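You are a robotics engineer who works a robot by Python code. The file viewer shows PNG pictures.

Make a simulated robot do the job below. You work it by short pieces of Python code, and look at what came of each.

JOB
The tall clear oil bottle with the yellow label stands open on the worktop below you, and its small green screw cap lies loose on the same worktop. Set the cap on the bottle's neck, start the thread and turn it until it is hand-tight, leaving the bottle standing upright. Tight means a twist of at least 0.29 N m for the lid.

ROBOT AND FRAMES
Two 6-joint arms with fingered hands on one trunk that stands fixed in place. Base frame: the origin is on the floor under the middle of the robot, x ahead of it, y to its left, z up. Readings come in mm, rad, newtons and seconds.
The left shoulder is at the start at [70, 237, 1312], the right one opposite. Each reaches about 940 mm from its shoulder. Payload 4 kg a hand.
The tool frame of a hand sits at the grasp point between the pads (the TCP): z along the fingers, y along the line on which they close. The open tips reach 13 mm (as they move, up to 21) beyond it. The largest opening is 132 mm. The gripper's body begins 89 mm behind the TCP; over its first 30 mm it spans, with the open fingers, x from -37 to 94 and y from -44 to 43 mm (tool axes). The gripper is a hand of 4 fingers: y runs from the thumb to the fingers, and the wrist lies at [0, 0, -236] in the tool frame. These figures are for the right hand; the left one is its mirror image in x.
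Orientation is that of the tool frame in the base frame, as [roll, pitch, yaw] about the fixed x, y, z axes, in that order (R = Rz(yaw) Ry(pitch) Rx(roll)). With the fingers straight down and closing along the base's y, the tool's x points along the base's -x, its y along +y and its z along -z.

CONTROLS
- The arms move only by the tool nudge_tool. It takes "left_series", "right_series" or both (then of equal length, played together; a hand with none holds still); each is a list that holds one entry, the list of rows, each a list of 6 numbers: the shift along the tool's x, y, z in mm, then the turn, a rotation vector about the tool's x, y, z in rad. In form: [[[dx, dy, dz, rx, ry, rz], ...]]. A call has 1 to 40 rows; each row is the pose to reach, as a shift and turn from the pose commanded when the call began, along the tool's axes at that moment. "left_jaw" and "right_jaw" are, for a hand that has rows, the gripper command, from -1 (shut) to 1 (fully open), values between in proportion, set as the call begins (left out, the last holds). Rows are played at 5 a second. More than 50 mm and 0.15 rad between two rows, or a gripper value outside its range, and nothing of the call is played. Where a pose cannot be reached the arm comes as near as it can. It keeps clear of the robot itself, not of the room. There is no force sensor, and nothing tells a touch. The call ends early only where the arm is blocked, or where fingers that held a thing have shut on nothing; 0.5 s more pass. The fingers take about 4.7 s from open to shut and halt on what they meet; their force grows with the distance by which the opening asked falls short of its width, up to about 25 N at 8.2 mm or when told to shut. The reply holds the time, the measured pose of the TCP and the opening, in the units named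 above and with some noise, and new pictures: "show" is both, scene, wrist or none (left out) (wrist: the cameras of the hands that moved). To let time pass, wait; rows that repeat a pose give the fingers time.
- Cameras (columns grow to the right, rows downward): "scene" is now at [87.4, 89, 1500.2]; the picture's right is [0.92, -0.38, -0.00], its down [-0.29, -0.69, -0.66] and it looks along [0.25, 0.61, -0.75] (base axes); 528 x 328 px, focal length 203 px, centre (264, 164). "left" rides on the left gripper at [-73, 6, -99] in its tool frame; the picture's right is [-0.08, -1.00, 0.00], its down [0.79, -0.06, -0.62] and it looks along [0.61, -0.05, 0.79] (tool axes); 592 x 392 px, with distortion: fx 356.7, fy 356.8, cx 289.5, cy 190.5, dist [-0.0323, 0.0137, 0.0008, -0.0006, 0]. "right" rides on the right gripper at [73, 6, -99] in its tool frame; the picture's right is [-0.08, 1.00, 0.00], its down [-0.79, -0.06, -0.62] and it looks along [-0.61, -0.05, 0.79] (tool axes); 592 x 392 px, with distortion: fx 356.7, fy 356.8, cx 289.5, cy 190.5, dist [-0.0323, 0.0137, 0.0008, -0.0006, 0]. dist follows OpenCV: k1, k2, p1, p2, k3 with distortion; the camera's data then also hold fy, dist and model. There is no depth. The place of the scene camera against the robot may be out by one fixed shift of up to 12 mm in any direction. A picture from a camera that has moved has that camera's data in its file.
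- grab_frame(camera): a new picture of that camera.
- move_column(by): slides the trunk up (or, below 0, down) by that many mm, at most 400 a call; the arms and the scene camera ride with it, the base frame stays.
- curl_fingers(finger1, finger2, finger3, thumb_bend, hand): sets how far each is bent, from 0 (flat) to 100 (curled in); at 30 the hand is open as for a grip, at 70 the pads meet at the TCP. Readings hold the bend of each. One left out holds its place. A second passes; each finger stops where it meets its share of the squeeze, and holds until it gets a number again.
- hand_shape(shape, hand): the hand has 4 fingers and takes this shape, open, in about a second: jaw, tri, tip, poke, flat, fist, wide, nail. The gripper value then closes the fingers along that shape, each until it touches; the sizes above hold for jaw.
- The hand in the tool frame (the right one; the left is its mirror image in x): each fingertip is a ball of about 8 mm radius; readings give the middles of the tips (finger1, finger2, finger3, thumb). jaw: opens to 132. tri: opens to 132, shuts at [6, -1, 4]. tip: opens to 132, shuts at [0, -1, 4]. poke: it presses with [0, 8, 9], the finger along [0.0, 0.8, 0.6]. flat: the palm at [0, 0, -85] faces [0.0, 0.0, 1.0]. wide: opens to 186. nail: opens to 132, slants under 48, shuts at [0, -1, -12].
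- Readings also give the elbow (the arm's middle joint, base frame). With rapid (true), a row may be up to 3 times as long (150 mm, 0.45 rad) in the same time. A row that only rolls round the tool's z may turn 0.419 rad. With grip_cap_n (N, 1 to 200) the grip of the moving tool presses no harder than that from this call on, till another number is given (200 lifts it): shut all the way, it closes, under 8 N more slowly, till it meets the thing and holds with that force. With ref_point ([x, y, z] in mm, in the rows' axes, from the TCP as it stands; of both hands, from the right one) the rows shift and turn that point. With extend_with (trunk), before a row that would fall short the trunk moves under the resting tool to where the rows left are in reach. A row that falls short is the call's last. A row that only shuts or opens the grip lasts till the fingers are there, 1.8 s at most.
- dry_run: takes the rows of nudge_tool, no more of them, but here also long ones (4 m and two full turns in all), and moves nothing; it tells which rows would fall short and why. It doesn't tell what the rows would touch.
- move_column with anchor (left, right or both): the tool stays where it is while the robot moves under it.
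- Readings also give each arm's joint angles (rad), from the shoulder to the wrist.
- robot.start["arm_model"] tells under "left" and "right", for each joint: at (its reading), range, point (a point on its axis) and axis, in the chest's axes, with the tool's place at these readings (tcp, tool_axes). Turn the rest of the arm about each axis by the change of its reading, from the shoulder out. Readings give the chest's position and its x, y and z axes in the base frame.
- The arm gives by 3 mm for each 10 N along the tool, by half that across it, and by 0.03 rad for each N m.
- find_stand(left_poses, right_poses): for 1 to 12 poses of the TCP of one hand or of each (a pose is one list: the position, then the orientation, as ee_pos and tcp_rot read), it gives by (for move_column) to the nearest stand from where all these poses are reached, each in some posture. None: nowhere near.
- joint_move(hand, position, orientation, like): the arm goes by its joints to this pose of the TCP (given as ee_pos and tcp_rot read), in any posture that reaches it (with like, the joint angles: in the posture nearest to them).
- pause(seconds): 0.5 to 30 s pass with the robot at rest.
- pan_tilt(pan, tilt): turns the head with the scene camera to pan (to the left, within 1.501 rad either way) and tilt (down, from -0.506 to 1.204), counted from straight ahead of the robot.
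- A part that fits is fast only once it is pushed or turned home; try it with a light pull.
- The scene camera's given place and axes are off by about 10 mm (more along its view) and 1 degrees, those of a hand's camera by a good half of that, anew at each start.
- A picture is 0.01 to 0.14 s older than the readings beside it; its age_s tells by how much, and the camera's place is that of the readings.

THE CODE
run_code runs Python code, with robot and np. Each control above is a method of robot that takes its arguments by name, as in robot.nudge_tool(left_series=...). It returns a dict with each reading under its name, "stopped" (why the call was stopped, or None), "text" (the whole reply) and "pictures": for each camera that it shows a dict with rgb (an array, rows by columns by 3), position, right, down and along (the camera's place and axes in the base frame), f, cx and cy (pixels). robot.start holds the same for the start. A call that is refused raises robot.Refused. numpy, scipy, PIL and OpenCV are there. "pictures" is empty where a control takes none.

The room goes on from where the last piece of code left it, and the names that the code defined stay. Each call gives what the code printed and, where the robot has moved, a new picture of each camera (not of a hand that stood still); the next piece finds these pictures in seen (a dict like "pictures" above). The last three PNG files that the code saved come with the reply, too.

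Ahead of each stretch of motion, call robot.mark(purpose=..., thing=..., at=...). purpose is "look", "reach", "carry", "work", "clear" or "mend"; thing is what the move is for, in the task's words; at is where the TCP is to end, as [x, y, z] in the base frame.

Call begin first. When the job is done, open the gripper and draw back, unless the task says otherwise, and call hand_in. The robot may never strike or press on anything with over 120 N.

Request:
begin()

```text
The code runs in /workdir/runs/start0.
time_s: 0.0
left_ee_pos: [358.1, 425.7, 1352.9]
left_tcp_rot: [3.142, 0.0, 3.141]
left_width: 131.8
left_shape: jaw
left_bend: [30.0, 30.0, 30.0, 30.0]
left_fingertips: [[-23.4, 73.8, 4.3], [-0.3, 74.4, 4.8], [22.8, 74.3, 5.2], [0.0, -75.6, 3.6]]
left_joint angles: [0.314, 2.32, 0.0, 1.962, -0.771, 1.609, -1.288]
left_elbow: [27.0, 501.5, 1554.3]
right_ee_pos: [665.0, 11.4, 1351.3]
right_tcp_rot: [3.14, 0.0, -3.141]
right_width: 131.9
right_shape: jaw
right_bend: [30.0, 30.0, 30.0, 30.0]
right_fingertips: [[23.3, 74.1, 4.8], [-0.7, 74.2, 4.4], [-22.8, 73.7, 5.3], [-0.1, -74.9, 3.3]]
right_joint angles: [1.967, -0.361, 0.0, 0.07, 0.152, -2.011, -1.171]
right_elbow: [369.6, -112.7, 1473.1]
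trunk travel left (down, up): [-794.0, 146.0]
chest position: [0.1, 0.9, 1311.2]
chest axes: [[1.0, -0.0001, -0.0003], [0.0001, 1.0, -0.0001], [0.0003, 0.0001, 1.0]]
head pan, tilt: [1.176, 0.848]
at 0 s; pictures: scene, right, left
```

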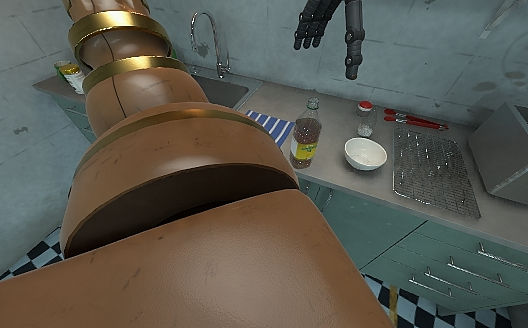

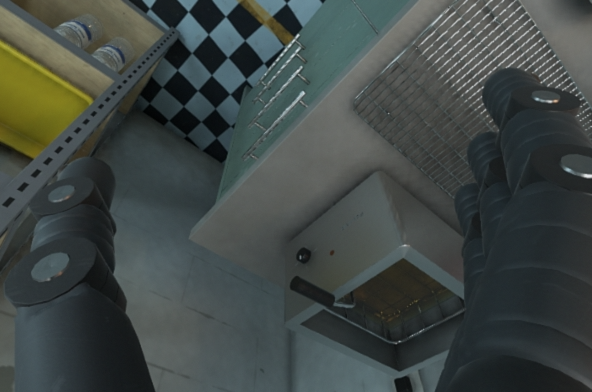

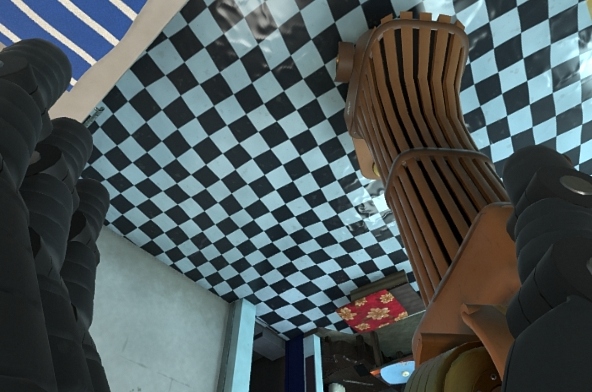

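```python
import numpy as np, cv2, json
from PIL import Image
s=robot.start
for k,v in s.items():
    if k not in('pictures','text'): print(k,v)
for c,p in s['pictures'].items():
    print(c,{k:v for k,v in p.items() if k!='rgb'})
im=Image.fromarray(s['pictures']['scene']['rgb']); im.resize((1584,984),Image.LANCZOS).save('a.png')
```

```text
stopped None
time_s 0.0
left_ee_pos [358.1, 425.7, 1352.9]
left_tcp_rot [3.142, 0.0, 3.141]
left_width 131.8
left_shape jaw
left_bend [30.0, 30.0, 30.0, 30.0]
left_fingertips [[-23.4, 73.8, 4.3], [-0.3, 74.4, 4.8], [22.8, 74.3, 5.2], [0.0, -75.6, 3.6]]
left_joint angles [0.314, 2.32, 0.0, 1.962, -0.771, 1.609, -1.288]
left_elbow [27.0, 501.5, 1554.3]
right_ee_pos [665.0, 11.4, 1351.3]
right_tcp_rot [3.14, 0.0, -3.141]
right_width 131.9
right_shape jaw
right_bend [30.0, 30.0, 30.0, 30.0]
right_fingertips [[23.3, 74.1, 4.8], [-0.7, 74.2, 4.4], [-22.8, 73.7, 5.3], [-0.1, -74.9, 3.3]]
right_joint angles [1.967, -0.361, 0.0, 0.07, 0.152, -2.011, -1.171]
right_elbow [369.6, -112.7, 1473.1]
trunk travel left (down, up) [-794.0, 146.0]
chest position [0.1, 0.9, 1311.2]
chest axes [[1.0, -0.0001, -0.0003], [0.0001, 1.0, -0.0001], [0.0003, 0.0001, 1.0]]
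head pan, tilt [1.176, 0.848]
arm_model {'left': {'at': [0.31433, 2.31937, 0.0, 1.96158, -0.77109, 1.60937, -1.2877], 'range': [[-1.15192, 2.96706], [-0.40143, 2.56563], [0.0, 0.0], [0.03491, 2.51327], [-2.86234, 2.86234], [-2.00713, 2.00713], [-3.00197, 3.00197]], 'point': [[69.6, 163.6, 0.3], [69.6, 236.5, 0.3], [46.9, 315.3, 69.9], [23.8, 499.1, 242.0], [133.9, 489.7, 268.7], [356.8, 424.9, 277.9], [356.9, 424.9, 222.9]], 'axis': [[0.0, -1.0, -0.0001], [0.9509, 0.0, 0.3095], [0.0, 0.0, 0.0], [0.2268, 0.6808, -0.6965], [-0.9595, 0.2791, -0.0396], [0.2793, 0.9602, -0.0002], [-0.0009, 0.0005, 1.0]], 'slides': [False, False, False, False, False, False, False], 'tcp': [357.0, 424.8, 41.6], 'tool_axes': [[-1.0, 0.0, -0.0009], [0.0, 1.0, -0.0005], [0.0009, -0.0005, -1.0]]}, 'right': {'at': [1.96734, -0.36128, 0.0, 0.07034, 0.15132, -2.0101, -1.17077], 'range': [[-1.15192, 2.96706], [-0.40143, 2.56563], [0.0, 0.0], [0.03491, 2.51327], [-2.86234, 2.86234], [-2.00713, 2.00713], [-3.00197, 3.00197]], 'point': [[69.6, -164.0, 0.3], [69.6, -236.9, 0.2], [162.4, -198.9, 39.1], [366.7, -110.3, 158.7], [471.8, -71.0, 177.2], [665.4, 10.9, 276.0], [665.4, 10.9, 221.0]], 'axis': [[0.0, -1.0, -0.0001], [0.3864, 0.0001, -0.9223], [0.0, 0.0, 0.0], [0.3259, -0.9355, 0.1364], [0.8335, 0.3525, 0.4255], [0.3895, -0.921, 0.0], [0.0003, 0.0001, -1.0]], 'slides': [False, False, False, False, False, False, False], 'tcp': [665.5, 10.9, 39.7], 'tool_axes': [[-1.0, -0.0001, -0.0003], [-0.0001, 1.0, 0.0001], [0.0003, 0.0001, -1.0]]}}
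scene {'position': array([  87.4,   89. , 1500.2]), 'right': array([ 9.232e-01, -3.843e-01, -2.000e-04]), 'down': array([-0.2886, -0.693 , -0.6606]), 'along': array([ 0.2537,  0.61  , -0.7507]), 'f': 202.7, 'cx': 264.0, 'cy': 164.0, 'age_s': 0.035}
right {'position': array([ 591.2,   16.9, 1448.9]), 'right': array([ 7.74e-02,  9.97e-01, -2.00e-04]), 'down': array([ 0.7849, -0.0609,  0.6167]), 'along': array([ 0.6148, -0.0479, -0.7872]), 'f': 356.7, 'cx': 289.5, 'cy': 190.5, 'fy': 356.8, 'dist': array([-0.0323,  0.0137,  0.0008, -0.0006,  0.    ]), 'model': 'radial', 'age_s': 0.049}
left {'position': array([ 431.7,  430. , 1450.7]), 'right': array([ 0.078 , -0.9969,  0.0016]), 'down': array([-0.7853, -0.0606,  0.6161]), 'along': array([-0.6141, -0.0493, -0.7877]), 'f': 356.7, 'cx': 289.5, 'cy': 190.5, 'fy': 356.8, 'dist': array([-0.0323,  0.0137,  0.0008, -0.0006,  0.    ]), 'model': 'radial', 'age_s': 0.019}
at 0 s; pictures: a.png
```

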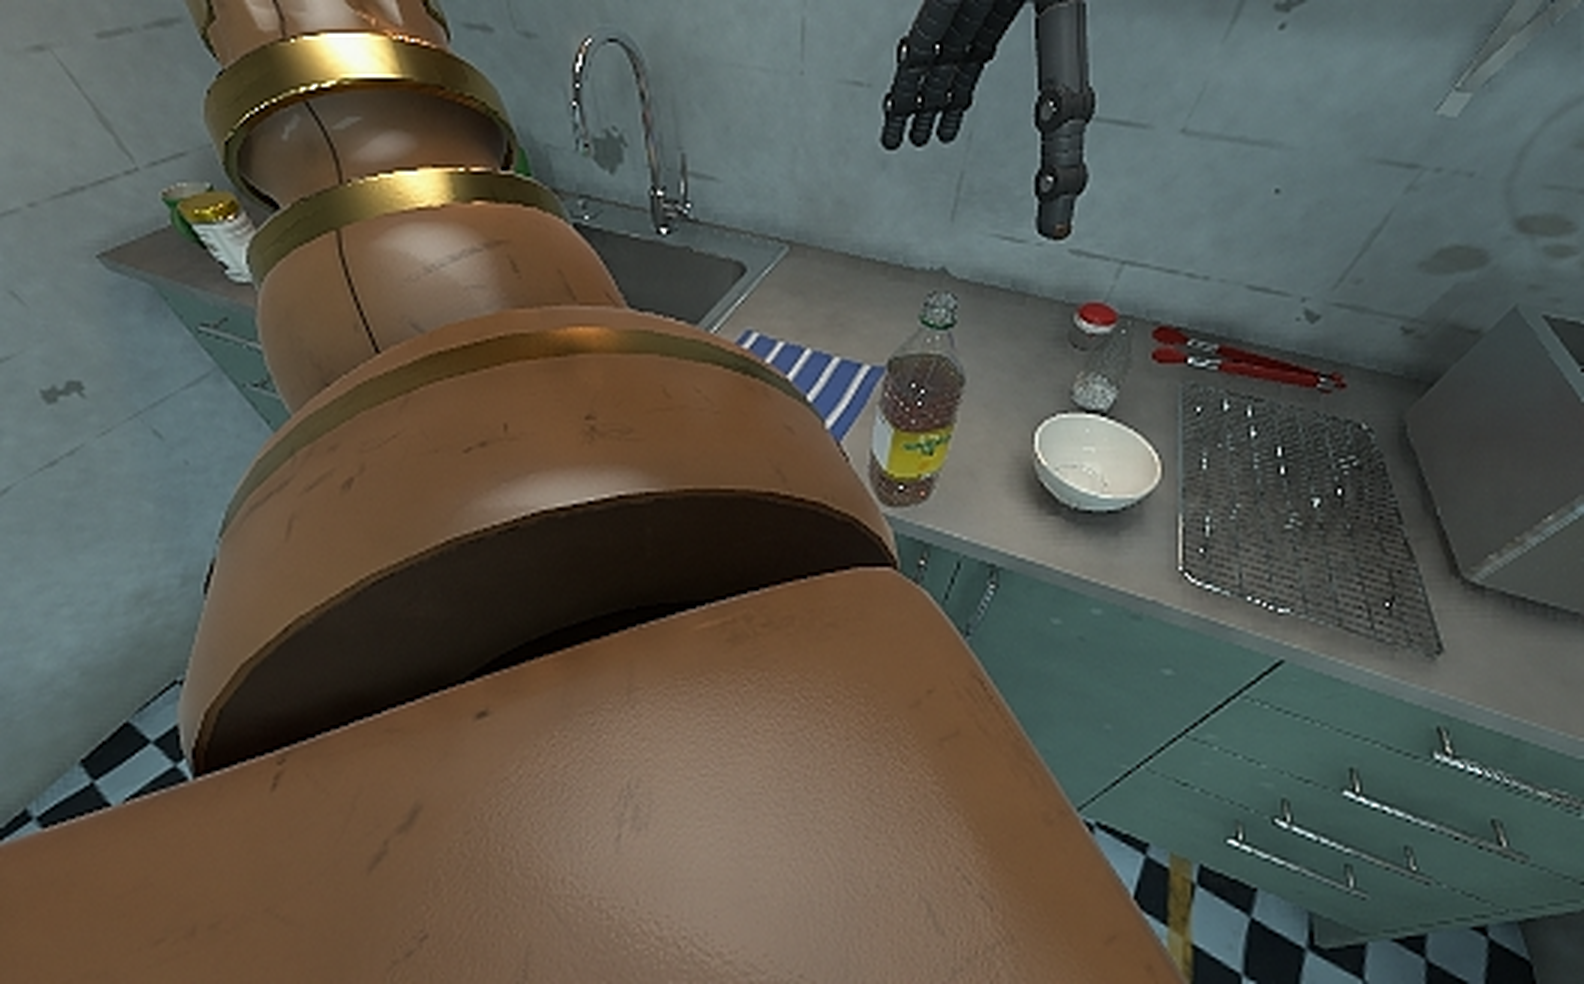

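```python
from scipy.spatial.transform import Rotation as Rot
def ray(p,u,v):
    if 'dist' in p:
        K=np.array([[p['f'],0,p['cx']],[0,p['fy'],p['cy']],[0,0,1]])
        x,y=cv2.undistortPoints(np.array([[[u,v]]],float),K,np.array(p['dist'])).ravel()
    else: x,y=(u-p['cx'])/p['f'],(v-p['cy'])/p['f']
    d=np.array(p['along'])+x*np.array(p['right'])+y*np.array(p['down'])
    return np.array(p['position'],float),d/np.linalg.norm(d)
def onz(p,u,v,z):
    o,d=ray(p,u,v); return o+d*(z-o[2])/d[2]
def proj(p,X):
    X=np.atleast_2d(X)-p['position']
    c=np.stack([X@p['right'],X@p['down'],X@p['along']],1)
    K=np.array([[p['f'],0,p['cx']],[0,p.get('fy',p['f']),p['cy']],[0,0,1]])
    return cv2.projectPoints(c,np.zeros(3),np.zeros(3),K,np.array(p.get('dist',np.zeros(5))))[0].reshape(-1,2)
def tri(rays):
    A=np.zeros((3,3));b=np.zeros(3)
    for o,d in rays:
        M=np.eye(3)-np.outer(d,d);A+=M;b+=M@o
    X=np.linalg.solve(A,b)
    return X,[np.linalg.norm(np.cross(X-o,d)) for o,d in rays]
def crop(p,box,k,name,gain=1.0):
    a=p['rgb'] if isinstance(p,dict) else p
    a=np.clip(a.astype(float)*gain,0,255).astype(np.uint8)
    im=Image.fromarray(a).crop(box); im=im.resize((im.width*k,im.height*k),Image.BICUBIC); im.save(name)
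def avg(cam,n=6):
    ps=[robot.grab_frame(camera=cam)['pictures'][cam] for i in range(n)]
    p=dict(ps[-1]); p['rgb']=np.mean([q['rgb'] for q in ps],0).round().astype(np.uint8)
    for k in('position','right','down','along'): p[k]=np.mean([q[k] for q in ps],0)
    return p
P0=s['pictures']
crop(P0['scene'],(230,70,420,200),8,'a.png')
crop(P0['right'],(150,0,592,300),3,'b.png',1.6)
crop(P0['left'],(0,0,296,196),4,'c.png',1.2)
print(tri([ray(P0['scene'],480,218),ray(P0['right'],353,101)]))
```

```text
(array([843.09204797, 100.70773116, 897.18351779]), [np.float64(1.436737327805137), np.float64(1.436737327805094)])
at 0 s; pictures: a.png, b.png, c.png
```

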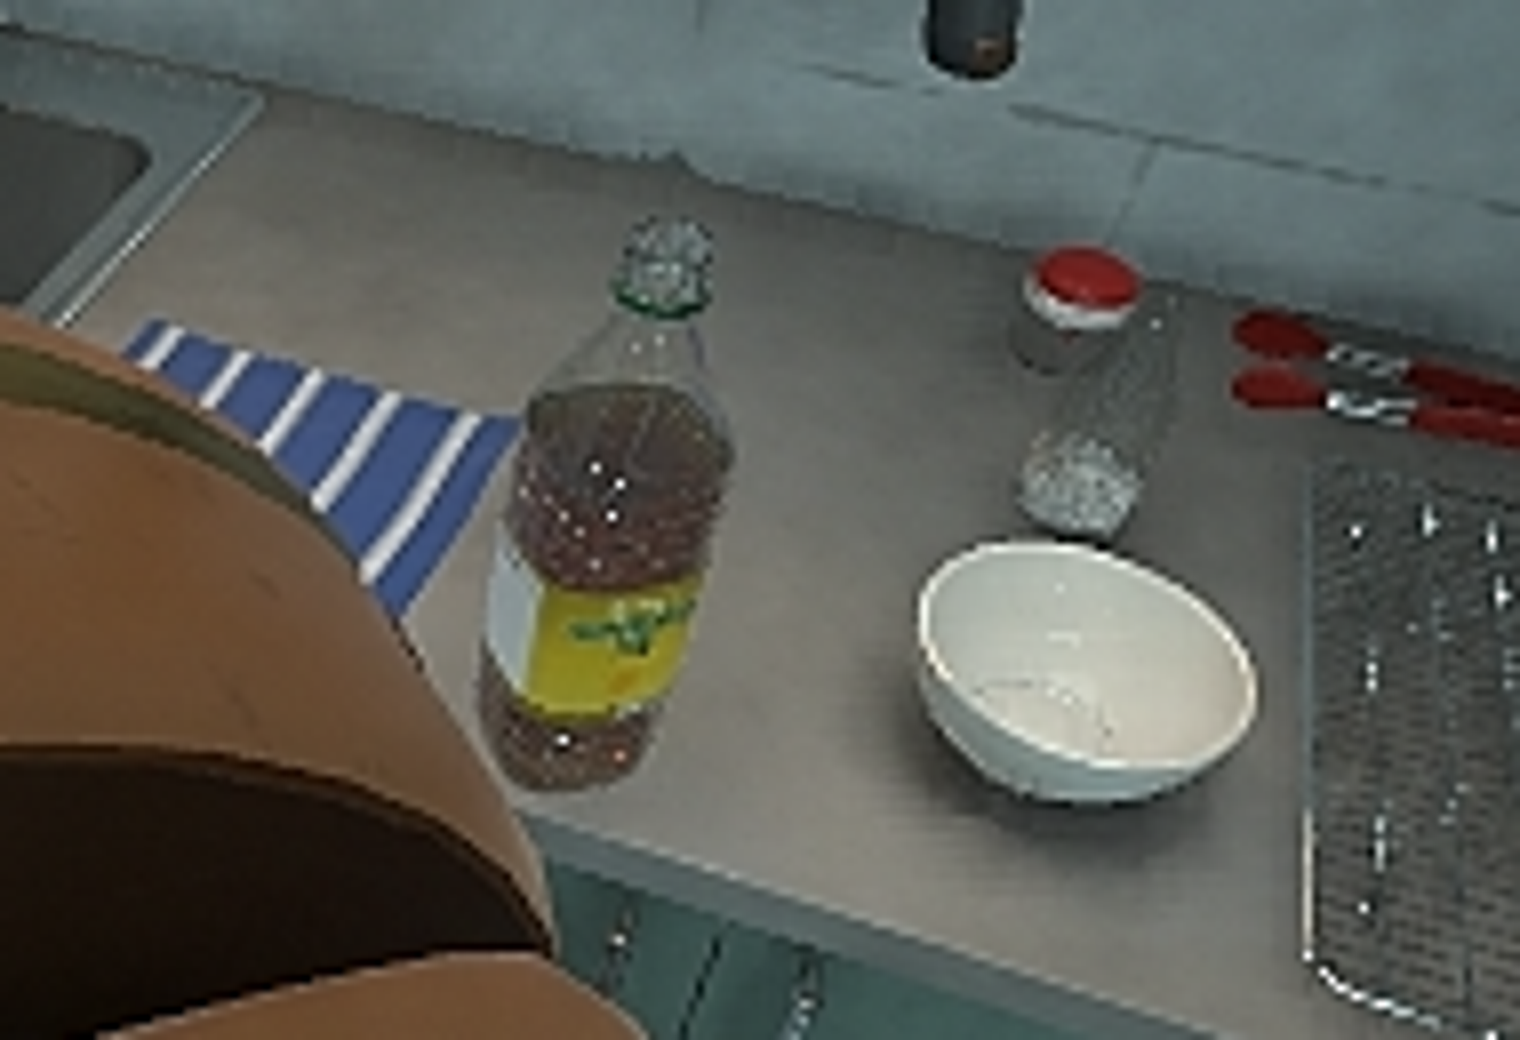

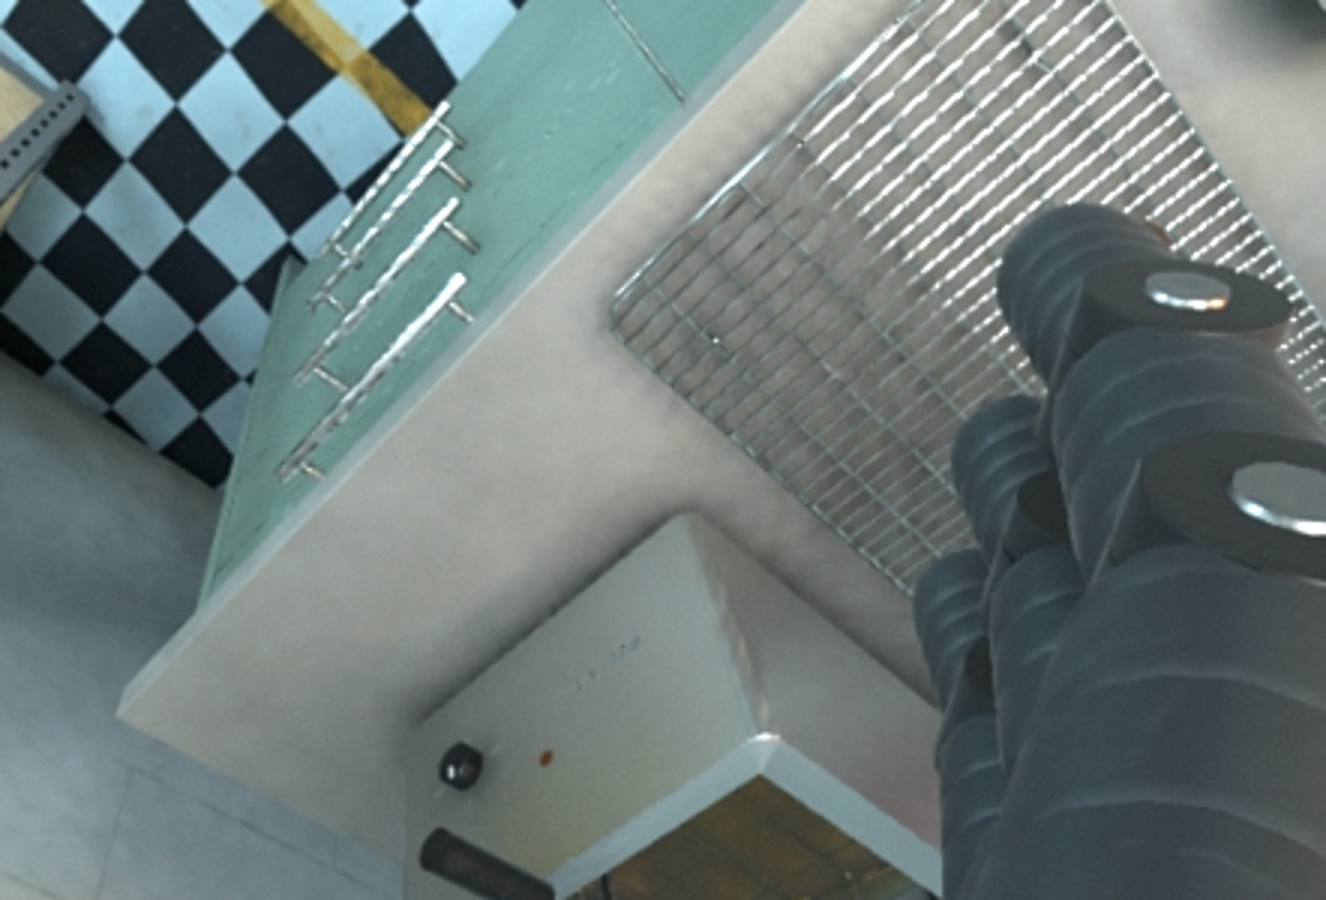

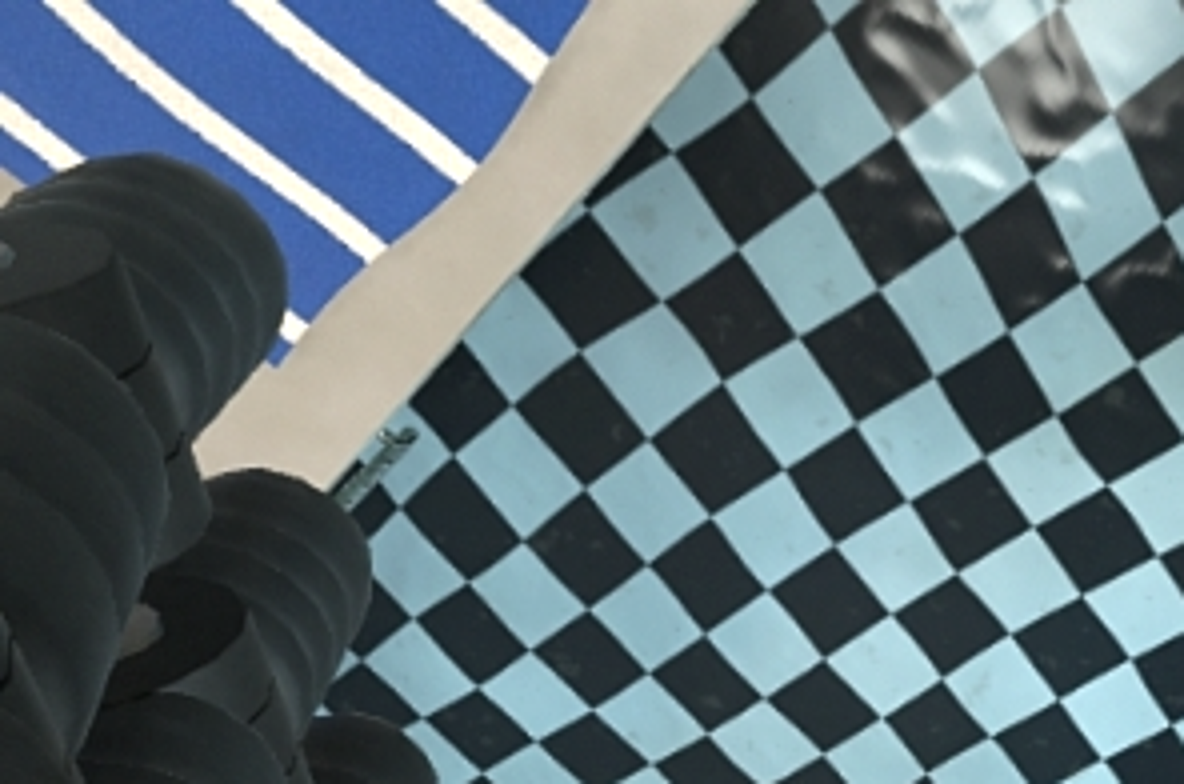

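```python
def ortho(p,z,x0=-200,x1=1300,y0=-200,y1=1300,res=2):
    xs=np.arange(x1,x0,-res);ys=np.arange(y1,y0,-res)
    X,Y=np.meshgrid(xs,ys,indexing='ij')
    pts=np.stack([X.ravel(),Y.ravel(),np.full(X.size,z)],1).astype(float)
    uv=proj(p,pts).astype(np.float32)
    d=(pts-p['position']);c=d@p['along']/np.linalg.norm(d,axis=1)
    uv[c<0.4]=-1
    return cv2.remap(p['rgb'],uv[:,0].reshape(X.shape),uv[:,1].reshape(X.shape),cv2.INTER_CUBIC)
a=ortho(P0['scene'],885);l=ortho(P0['left'],885);r=ortho(P0['right'],885)
m=a.copy()
for q in(l,r):
    k=q.sum(2)>0; m[k]=q[k]
out=np.hstack([a,m]).copy()
for i in range(0,750,50):
    cv2.putText(out,str(1300-2*i),(0,i),0,.4,(255,255,0));cv2.putText(out,str(1300-2*i),(i,745),0,.4,(255,255,0));cv2.putText(out,str(1300-2*i),(750+i,745),0,.4,(255,255,0))
Image.fromarray(out).save('a.png')
ps=avg('scene',10); crop(ps,(230,70,420,200),8,'b.png',1.3)
print(robot.grab_frame(camera='scene')['text'])
```

```text
taken
at 0 s; pictures: a.png, b.png
```

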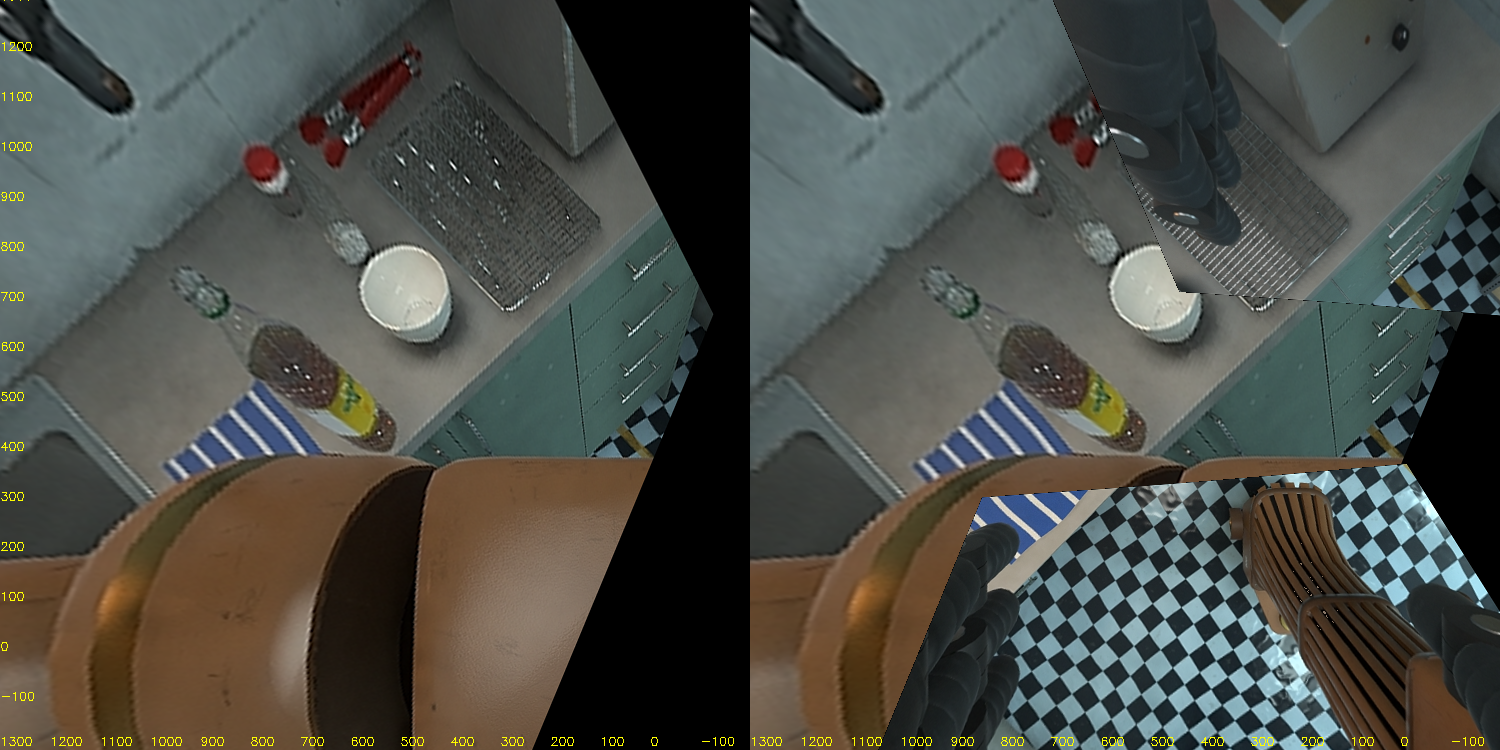

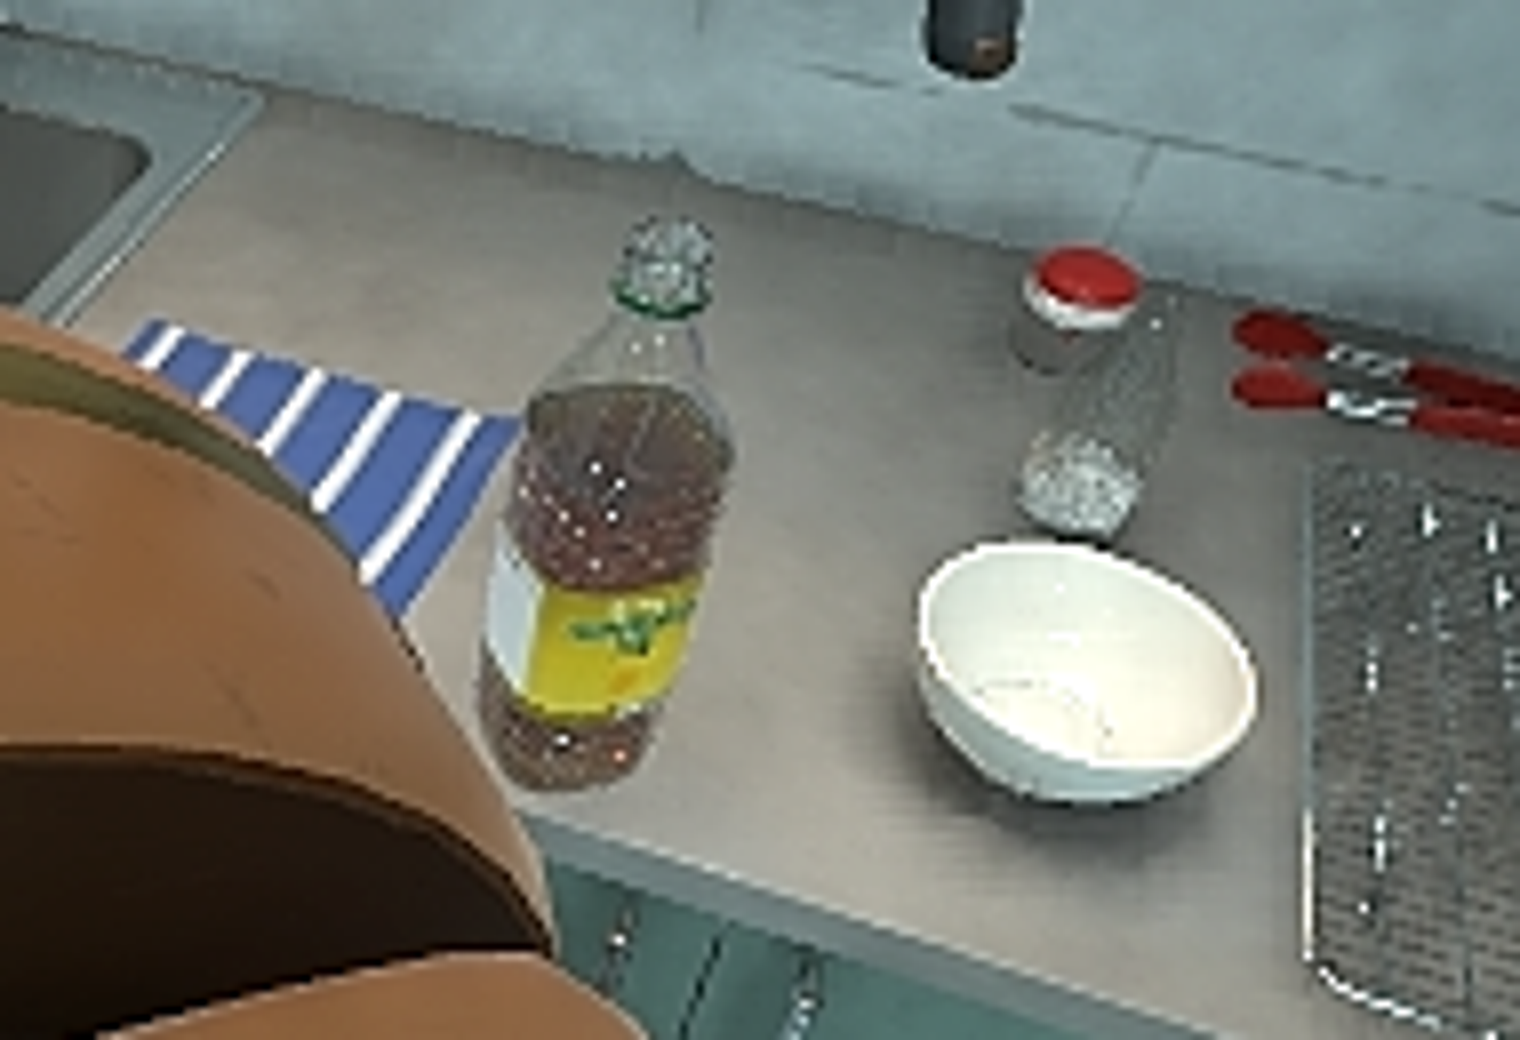

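```python
robot.mark(purpose="look",thing="small green screw cap",at=[358,426,1353])
r=robot.pan_tilt(pan=0.45,tilt=0.8)
print(r['text'])
P1=avg('scene',6)
print({k:v for k,v in P1.items() if k!='rgb'})
crop(P1,(0,0,528,328),3,'a.png',1.2)
```

```text
time_s: 1.5
left_ee_pos: [358.1, 425.7, 1352.9]
left_tcp_rot: [3.142, 0.0, 3.141]
left_width: 131.8
left_shape: jaw
left_bend: [30.0, 30.0, 30.0, 30.0]
left_fingertips: [[-23.4, 73.8, 4.3], [-0.3, 74.4, 4.8], [22.8, 74.3, 5.2], [0.0, -75.6, 3.6]]
left_joint angles: [0.314, 2.32, 0.0, 1.962, -0.771, 1.609, -1.288]
left_elbow: [27.0, 501.5, 1554.3]
right_ee_pos: [665.0, 11.4, 1351.3]
right_tcp_rot: [3.14, 0.0, -3.141]
right_width: 131.9
right_shape: jaw
right_bend: [30.0, 30.0, 30.0, 30.0]
right_fingertips: [[23.3, 74.1, 4.8], [-0.7, 74.2, 4.4], [-22.8, 73.7, 5.3], [-0.1, -74.9, 3.3]]
right_joint angles: [1.967, -0.361, 0.0, 0.07, 0.152, -2.011, -1.171]
right_elbow: [369.6, -112.7, 1473.1]
trunk travel left (down, up): [-794.0, 146.0]
chest position: [0.1, 0.9, 1311.2]
chest axes: [[1.0, -0.0001, -0.0003], [0.0001, 1.0, -0.0002], [0.0003, 0.0002, 1.0]]
head pan, tilt: [0.452, 0.799]
{'position': array([ 140.1,   43.6, 1505. ]), 'right': array([ 0.4362, -0.8999,  0.    ]), 'down': array([-0.6455, -0.3129, -0.6967]), 'along': array([ 0.6269,  0.3039, -0.7174]), 'f': 202.7, 'cx': 264.0, 'cy': 164.0, 'age_s': 0.049}
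at 1 s; pictures: scene, a.png
```

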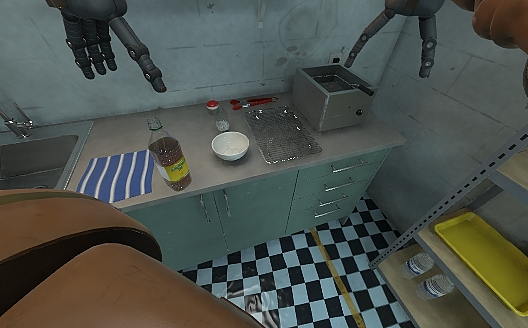

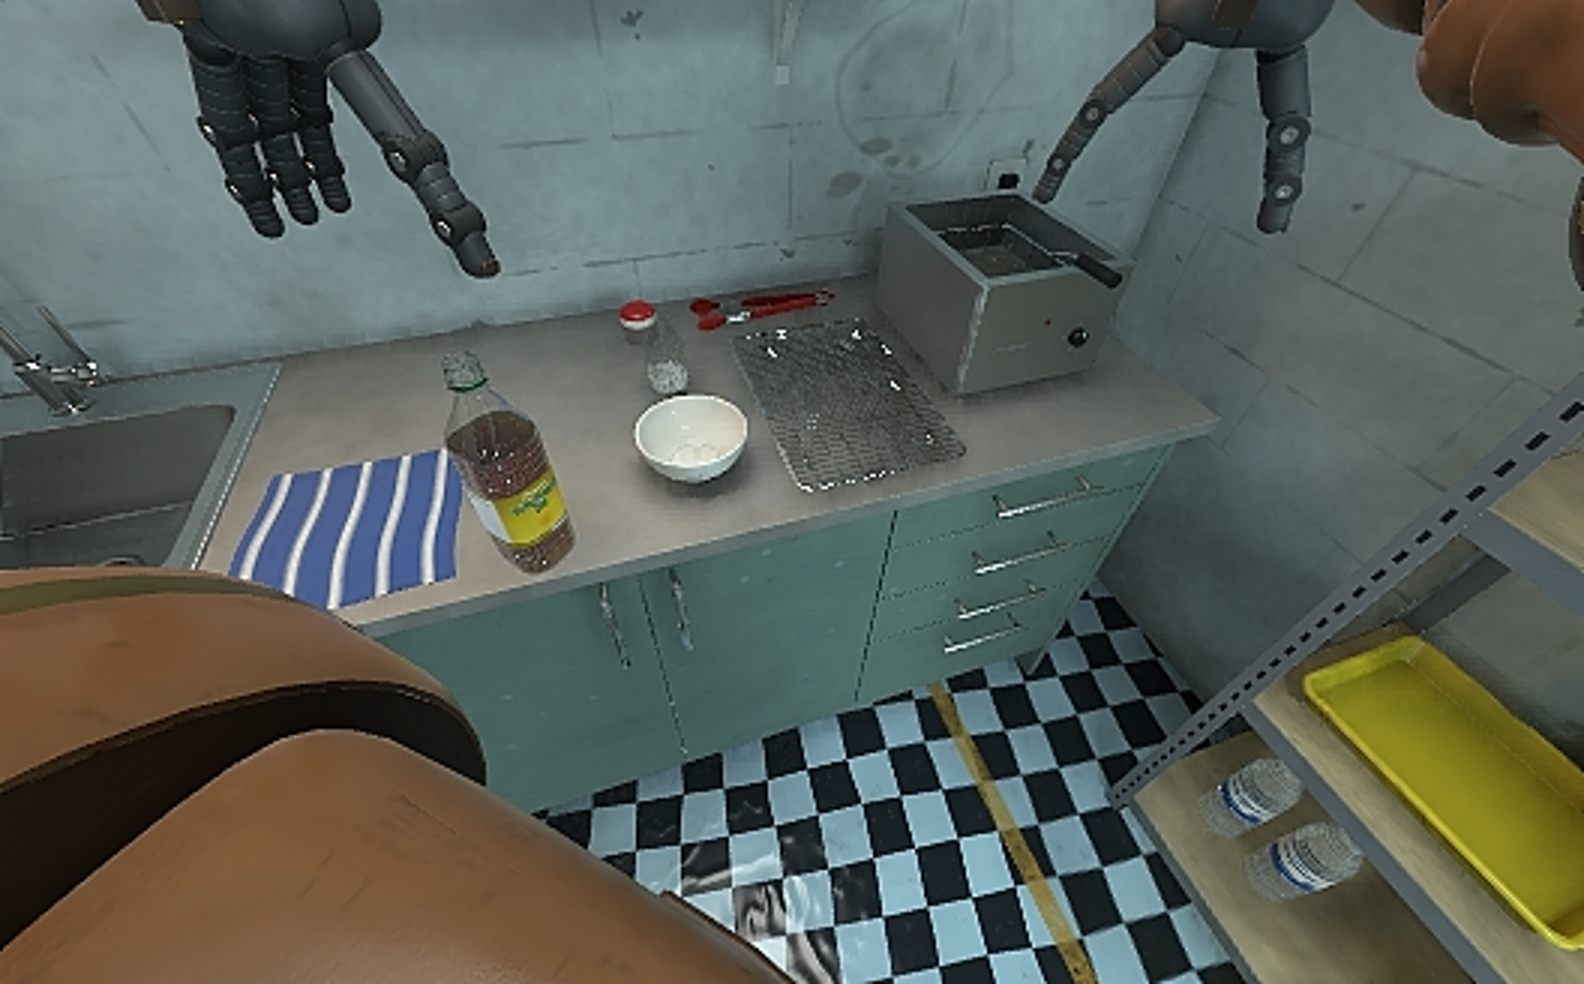

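```python
crop(P1,(120,90,270,205),10,'a.png',1.4)
a=ortho(ps,885,200,1000,200,1100,1);b=ortho(P1,885,200,1000,200,1100,1)
out=np.hstack([a,b]).copy()
for i in range(0,900,100):
    cv2.putText(out,str(1000-i),(0,i),0,.4,(255,255,0));cv2.putText(out,str(1100-i),(i,795),0,.4,(255,255,0));cv2.putText(out,str(1100-i),(900+i,795),0,.4,(255,255,0))
Image.fromarray(out).save('b.png')
```

```text
at 1 s; pictures: a.png, b.png
```

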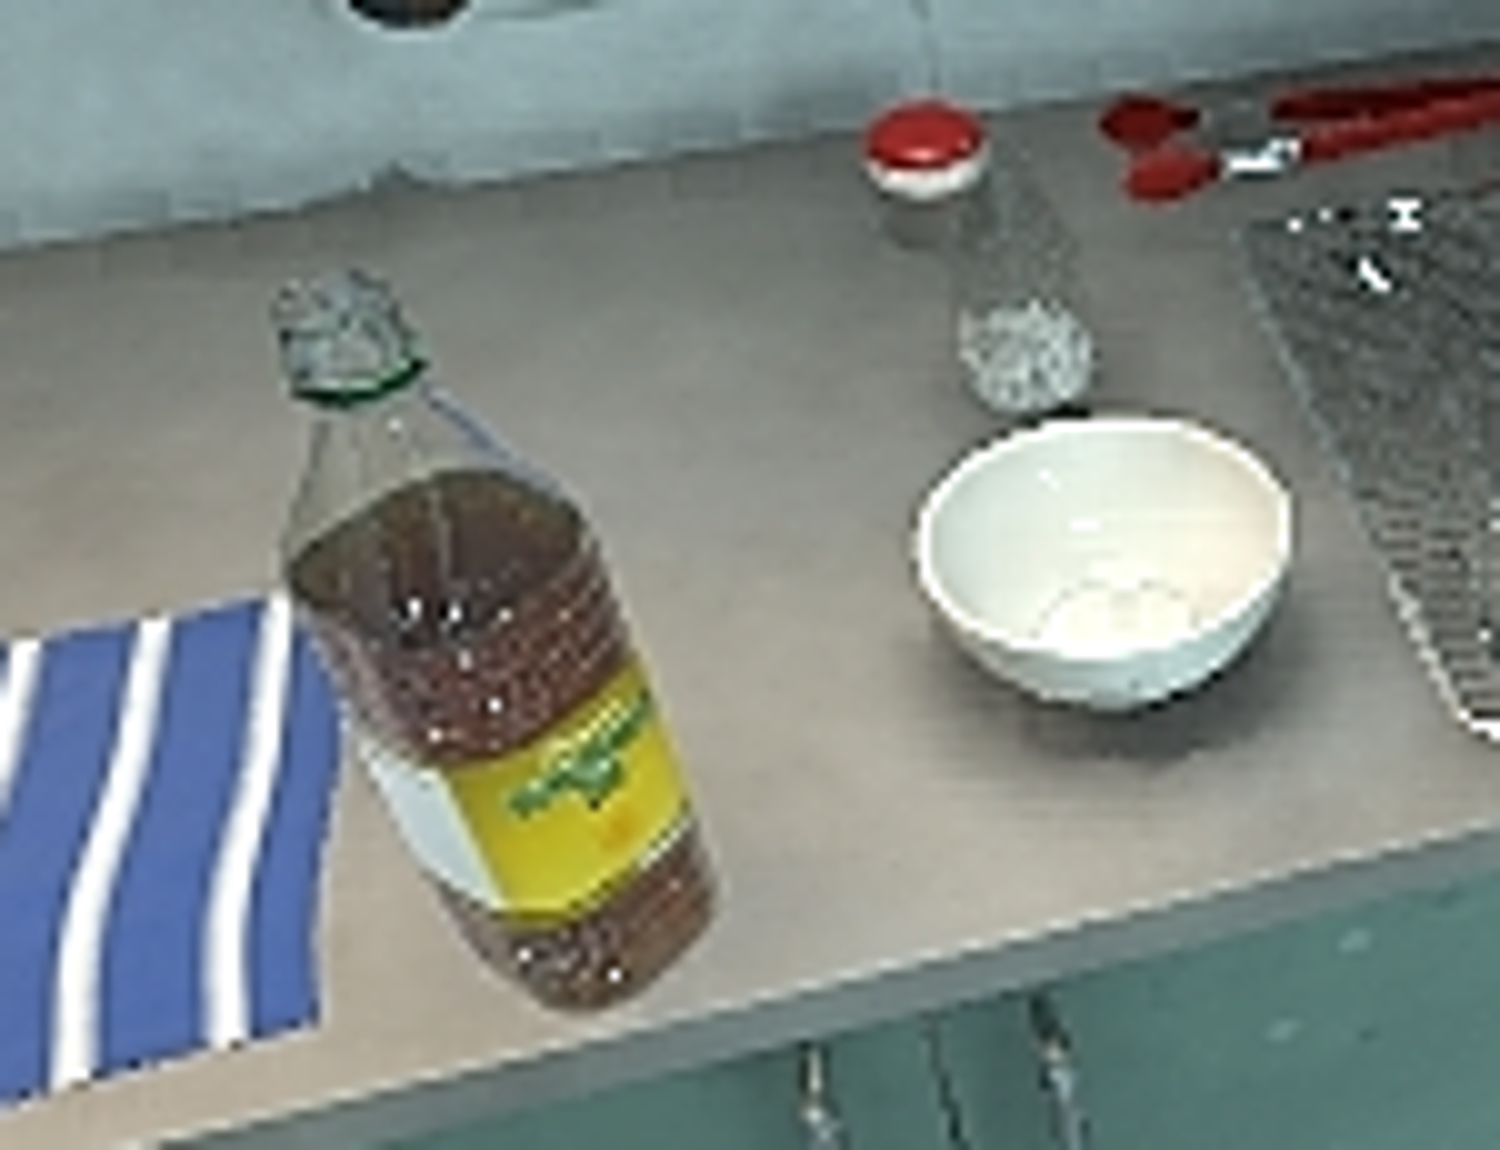

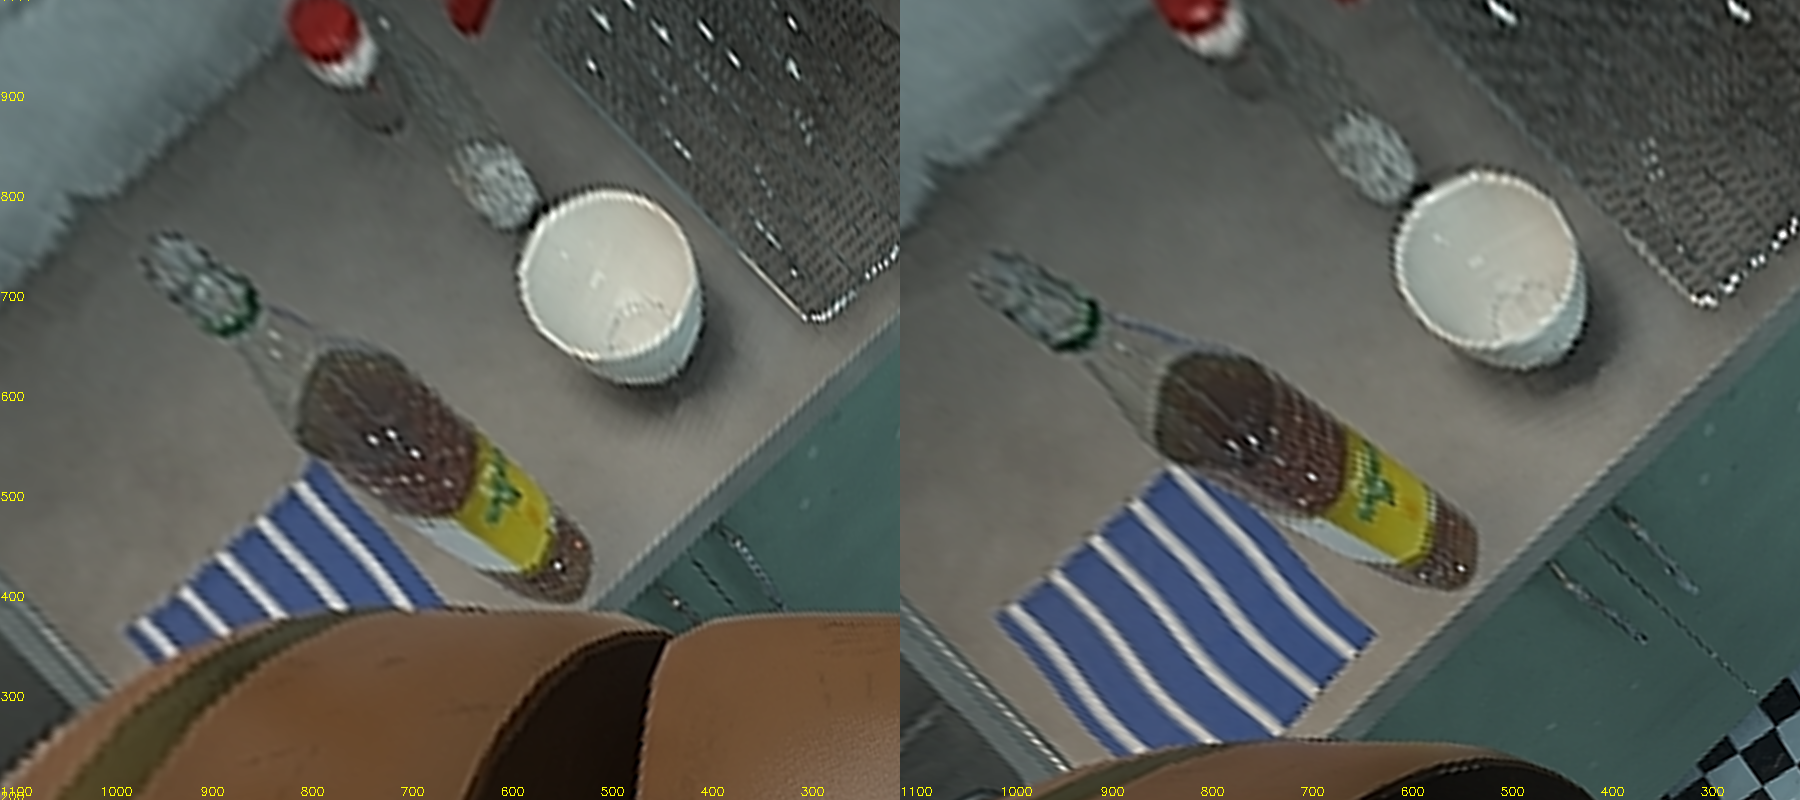

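```python
from scipy.optimize import least_squares
AM=s['arm_model']
def fk(h,q,chest):
    m=AM[h];R=np.eye(3);t=np.zeros(3);pts=[]
    for i in range(7):
        p=np.array(m['point'][i]);a=np.array(m['axis'][i])
        pts.append(R@p+t+chest)
        if np.linalg.norm(a)>0:
            Ri=Rot.from_rotvec(a/np.linalg.norm(a)*(q[i]-m['at'][i])).as_matrix()
            t=t+R@(p-Ri@p);R=R@Ri
    return R@np.array(m['tcp'])+t+chest,R@np.array(m['tool_axes']).T,np.array(pts)
idx=[0,1,3,4,5,6]
def ik(h,P,R,chest,q0):
    rg=np.array(AM[h]['range'])[idx]
    def f(x):
        q=np.zeros(7);q[idx]=x;p,r,_=fk(h,q,chest)
        return np.r_[p-P,300*Rot.from_matrix(r@R.T).as_rotvec()]
    x0=np.clip(np.array(q0)[idx],rg[:,0]+1e-4,rg[:,1]-1e-4)
    o=least_squares(f,x0,bounds=(rg[:,0],rg[:,1]));q=np.zeros(7);q[idx]=o.x
    return q,np.linalg.norm(o.fun)
def Rdown(az): return Rot.from_euler('xyz',[np.pi,0,np.radians(az)]).as_matrix()
np.set_printoptions(precision=3,suppress=True,linewidth=160)
ch=np.array(s['chest position']);q0=s['left_joint angles']
print(fk('left',q0,ch))
# neck
print('neck ring',tri([ray(ps,230+662/8-.5,70+288/8-.5),ray(P1,120+355/10-.5,90+368/10-.5)]))
print('base',onz(ps,230+570/8-.5,70+720/8-.5,885),onz(P1,120+595/10-.5,90+915/10-.5,885))
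for z in(1130,1150,1170): print(z,onz(ps,230+662/8-.5,70+288/8-.5,z),onz(P1,120+355/10-.5,90+368/10-.5,z))
print(P1['rgb'][129:133,224:230])
for cz in(1311,1200,1100,1000):
  for P in([400,760,1250],[520,670,895],[560,720,895],[455,570,1170]):
    c=np.array([0,1,cz]);q,e=ik('left',np.array(P),Rdown(315),c,[1,2,0,1,-.7,1.6,1]);print(cz,P,q,round(e,1),fk('left',q,c)[2][3])
```

```text
(array([ 357.076,  425.608, 1352.716]), array([[-1.   ,  0.   ,  0.001],
       [ 0.   ,  1.   ,  0.   ],
       [-0.001,  0.   , -1.   ]]), array([[  69.7  ,  164.5  , 1311.5  ],
       [  69.7  ,  237.4  , 1311.5  ],
       [  47.008,  316.154, 1381.155],
       [  23.929,  499.846, 1553.372],
       [ 134.044,  490.417, 1579.998],
       [ 356.943,  425.589, 1589.016],
       [ 357.028,  425.617, 1534.016]]))
neck ring (array([ 445.566,  550.027, 1147.055]), [np.float64(5.654560616600204), np.float64(5.65456061660041)])
base [444.688 553.457 885.   ] [451.644 567.056 885.   ]
1130 [ 455.386  563.915 1130.   ] [ 466.981  583.31  1130.   ]
1150 [ 435.506  538.258 1150.   ] [ 449.547  554.526 1150.   ]
1170 [ 415.625  512.601 1170.   ] [ 432.114  525.741 1170.   ]
[[[110 120 117]
  [108 118 116]
  [146 156 152]
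  [ 97 105 102]
  [ 72  77  74]
  [ 76  79  76]]

 [[110 118 115]
  [ 77  84  82]
  [ 28  34  31]
  [ 49  53  50]
  [ 48  52  48]
  [ 62  64  60]]

 [[ 30  36  32]
  [ 11  16  13]
  [ 13  18  14]
  [ 14  18  13]
  [ 11  15  10]
  [ 86  89  83]]

 [[145 151 146]
  [182 189 184]
  [198 204 198]
  [243 249 242]
  [227 233 226]
  [212 218 210]]]
1311 [400, 760, 1250] [-0.131  1.963  0.     1.014 -1.167  1.661  0.273] 0.0 [ 118.454  568.664 1443.282]
1311 [520, 670, 895] [ 0.541  0.842  0.     0.961 -2.444  1.666  0.342] 0.0 [ 219.369  504.839 1122.688]
1311 [560, 720, 895] [ 1.099  0.749  0.     0.178 -2.823  1.387  0.038] 6.5 [ 317.688  481.542 1219.795]
1311 [455, 570, 1170] [ 0.439  1.35   0.     1.709 -1.727  2.007  0.936] 12.5 [ 131.332  587.239 1253.446]
1200 [400, 760, 1250] [-0.327  2.196  0.     0.677 -0.91   1.803  0.079] 0.0 [ 166.536  528.223 1388.87 ]
1200 [520, 670, 895] [ 0.63   0.932  0.     1.109 -2.39   1.889  0.399] 0.0 [ 220.808  525.273 1046.033]
1200 [560, 720, 895] [ 1.058  0.808  0.     0.541 -2.774  1.729  0.107] 0.0 [ 300.817  496.6   1106.049]
1200 [455, 570, 1170] [-0.065  2.177  0.     1.527 -0.963  1.531  0.75 ] 0.0 [ 113.982  532.122 1402.051]
1100 [400, 760, 1250] [-0.537  2.339  0.     0.235 -0.775  2.007 -0.124] 21.8 [ 223.9    495.182 1298.456]
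1100 [520, 670, 895] [ 0.722  1.013  0.     1.202 -2.321  2.007  0.436] 20.5 [218.462 541.645 978.596]
1100 [560, 720, 895] [ 1.211  0.823  0.     0.607 -2.862  1.912  0.092] 1.6 [ 308.806  500.31  1043.829]
1100 [455, 570, 1170] [-0.1    2.371  0.     1.307 -0.769  1.661  0.602] 0.0 [ 126.294  487.083 1353.222]
1000 [400, 760, 1250] [-0.392  2.42   0.     0.288 -0.846  2.007 -0.092] 71.7 [ 201.302  474.263 1237.097]
1000 [520, 670, 895] [ 0.686  1.202  0.     1.375 -2.059  2.007  0.571] 63.6 [175.575 571.906 920.191]
1000 [560, 720, 895] [ 1.327  0.851  0.     0.68  -2.862  2.007  0.084] 33.4 [306.519 507.008 973.6  ]
1000 [455, 570, 1170] [-0.212  2.534  0.     0.951 -0.624  1.87   0.431] 0.0 [ 162.084  442.207 1281.4  ]
at 1 s; pictures: none, as the robot has not moved
```

```python
from scipy.spatial.transform import Slerp
from scipy.interpolate import PchipInterpolator, CubicSpline
def meas(r,h='left'): return np.array(r[h+'_ee_pos'],float),Rot.from_euler('xyz',r[h+'_tcp_rot']).as_matrix()
CMD={'left':meas(s,'left'),'right':meas(s,'right')}
def torows(poses,h='left'):
    p0,R0=CMD[h]
    return [[*map(float,R0.T@(p-p0)),*map(float,Rot.from_matrix(R0.T@R).as_rotvec())] for p,R in poses]
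def path(wps,h='left',v=30,w=0.13,ramp=3):
    W=[CMD[h]]+[(np.array(p,float),R) for p,R in wps]
    d=[max(np.linalg.norm(b[0]-a[0])/v,Rot.from_matrix(a[1].T@b[1]).magnitude()/w,1e-3) for a,b in zip(W,W[1:])]
    T=np.r_[0,np.cumsum(d)]
    fp=PchipInterpolator(T,np.array([x[0] for x in W]));fr=Slerp(T,Rot.from_matrix([x[1] for x in W]))
    n=1
    while True:
        sp=np.array([min(1,(i+1)/ramp,(n-i)/ramp) for i in range(n)])
        if sp.sum()>=T[-1]: break
        n+=1
    t=np.clip(np.cumsum(sp)/sp.sum()*T[-1],0,T[-1])
    return [(fp(x),fr(x).as_matrix()) for x in t]
def brief(r,h='left'):
    print('t',r['time_s'],'stopped',r['stopped'])
    for k in('ee_pos','tcp_rot','width','bend','fingertips','joint angles','elbow'): print(' ',k,r[h+'_'+k])
    print('  chest',r['chest position'])
    p,R=meas(r,h);print('  err',p-CMD[h][0],Rot.from_matrix(R@CMD[h][1].T).as_rotvec())
def play(poses,h='left',jaw=None,**kw):
    a={h+'_series':[torows(poses,h)]}
    if jaw is not None:a[h+'_jaw']=float(jaw)
    r=robot.nudge_tool(**a,**kw)
    CMD[h]=poses[-1]
    if r['stopped']: print(r['text'])
    brief(r,h);return r
def dry(poses,h='left'):
    print(robot.dry_run(**{h+'_series':[torows(poses,h)]})['text'])
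pp=path([([390,690,1300],Rdown(305))],w=0.14);print(len(pp));dry(pp)
```

```text
18
every row is in reach
left fingertips at the last pose, as now bent (base frame): [[315.0, 666.0, 1295.0], [329.0, 647.0, 1295.0], [342.0, 628.0, 1295.0], [451.0, 733.0, 1296.0]]
at 1 s; pictures: scene
```

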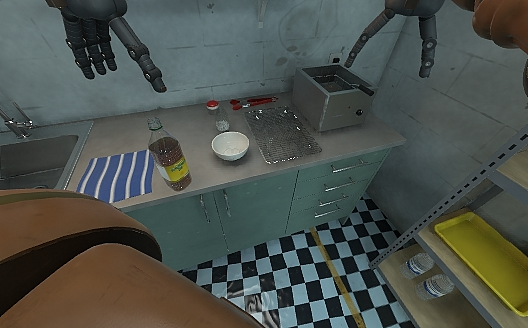

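```python
robot.mark(purpose="look",thing="small green screw cap",at=[390,690,1300])
r=play(pp)
L1=avg('left',6);crop(L1,(0,0,592,392),2,'a.png',1.1)
```

```text
t 6.2 stopped None
  ee_pos [389.7, 690.2, 1299.9]
  tcp_rot [3.138, -0.003, -0.96]
  width 131.8
  bend [30.0, 30.0, 30.0, 30.0]
  fingertips [[-23.4, 73.8, 4.3], [-0.3, 74.4, 4.8], [22.8, 74.3, 5.2], [0.0, -75.6, 3.6]]
  joint angles [0.155, 1.934, 0.0, 1.283, -1.26, 1.822, 0.333]
  elbow [80.8, 570.8, 1440.9]
  chest [0.2, 0.9, 1311.2]
  err [-0.3  0.2 -0.1] [-0.005  0.001 -0.   ]
at 6 s; pictures: scene, left, a.png
```

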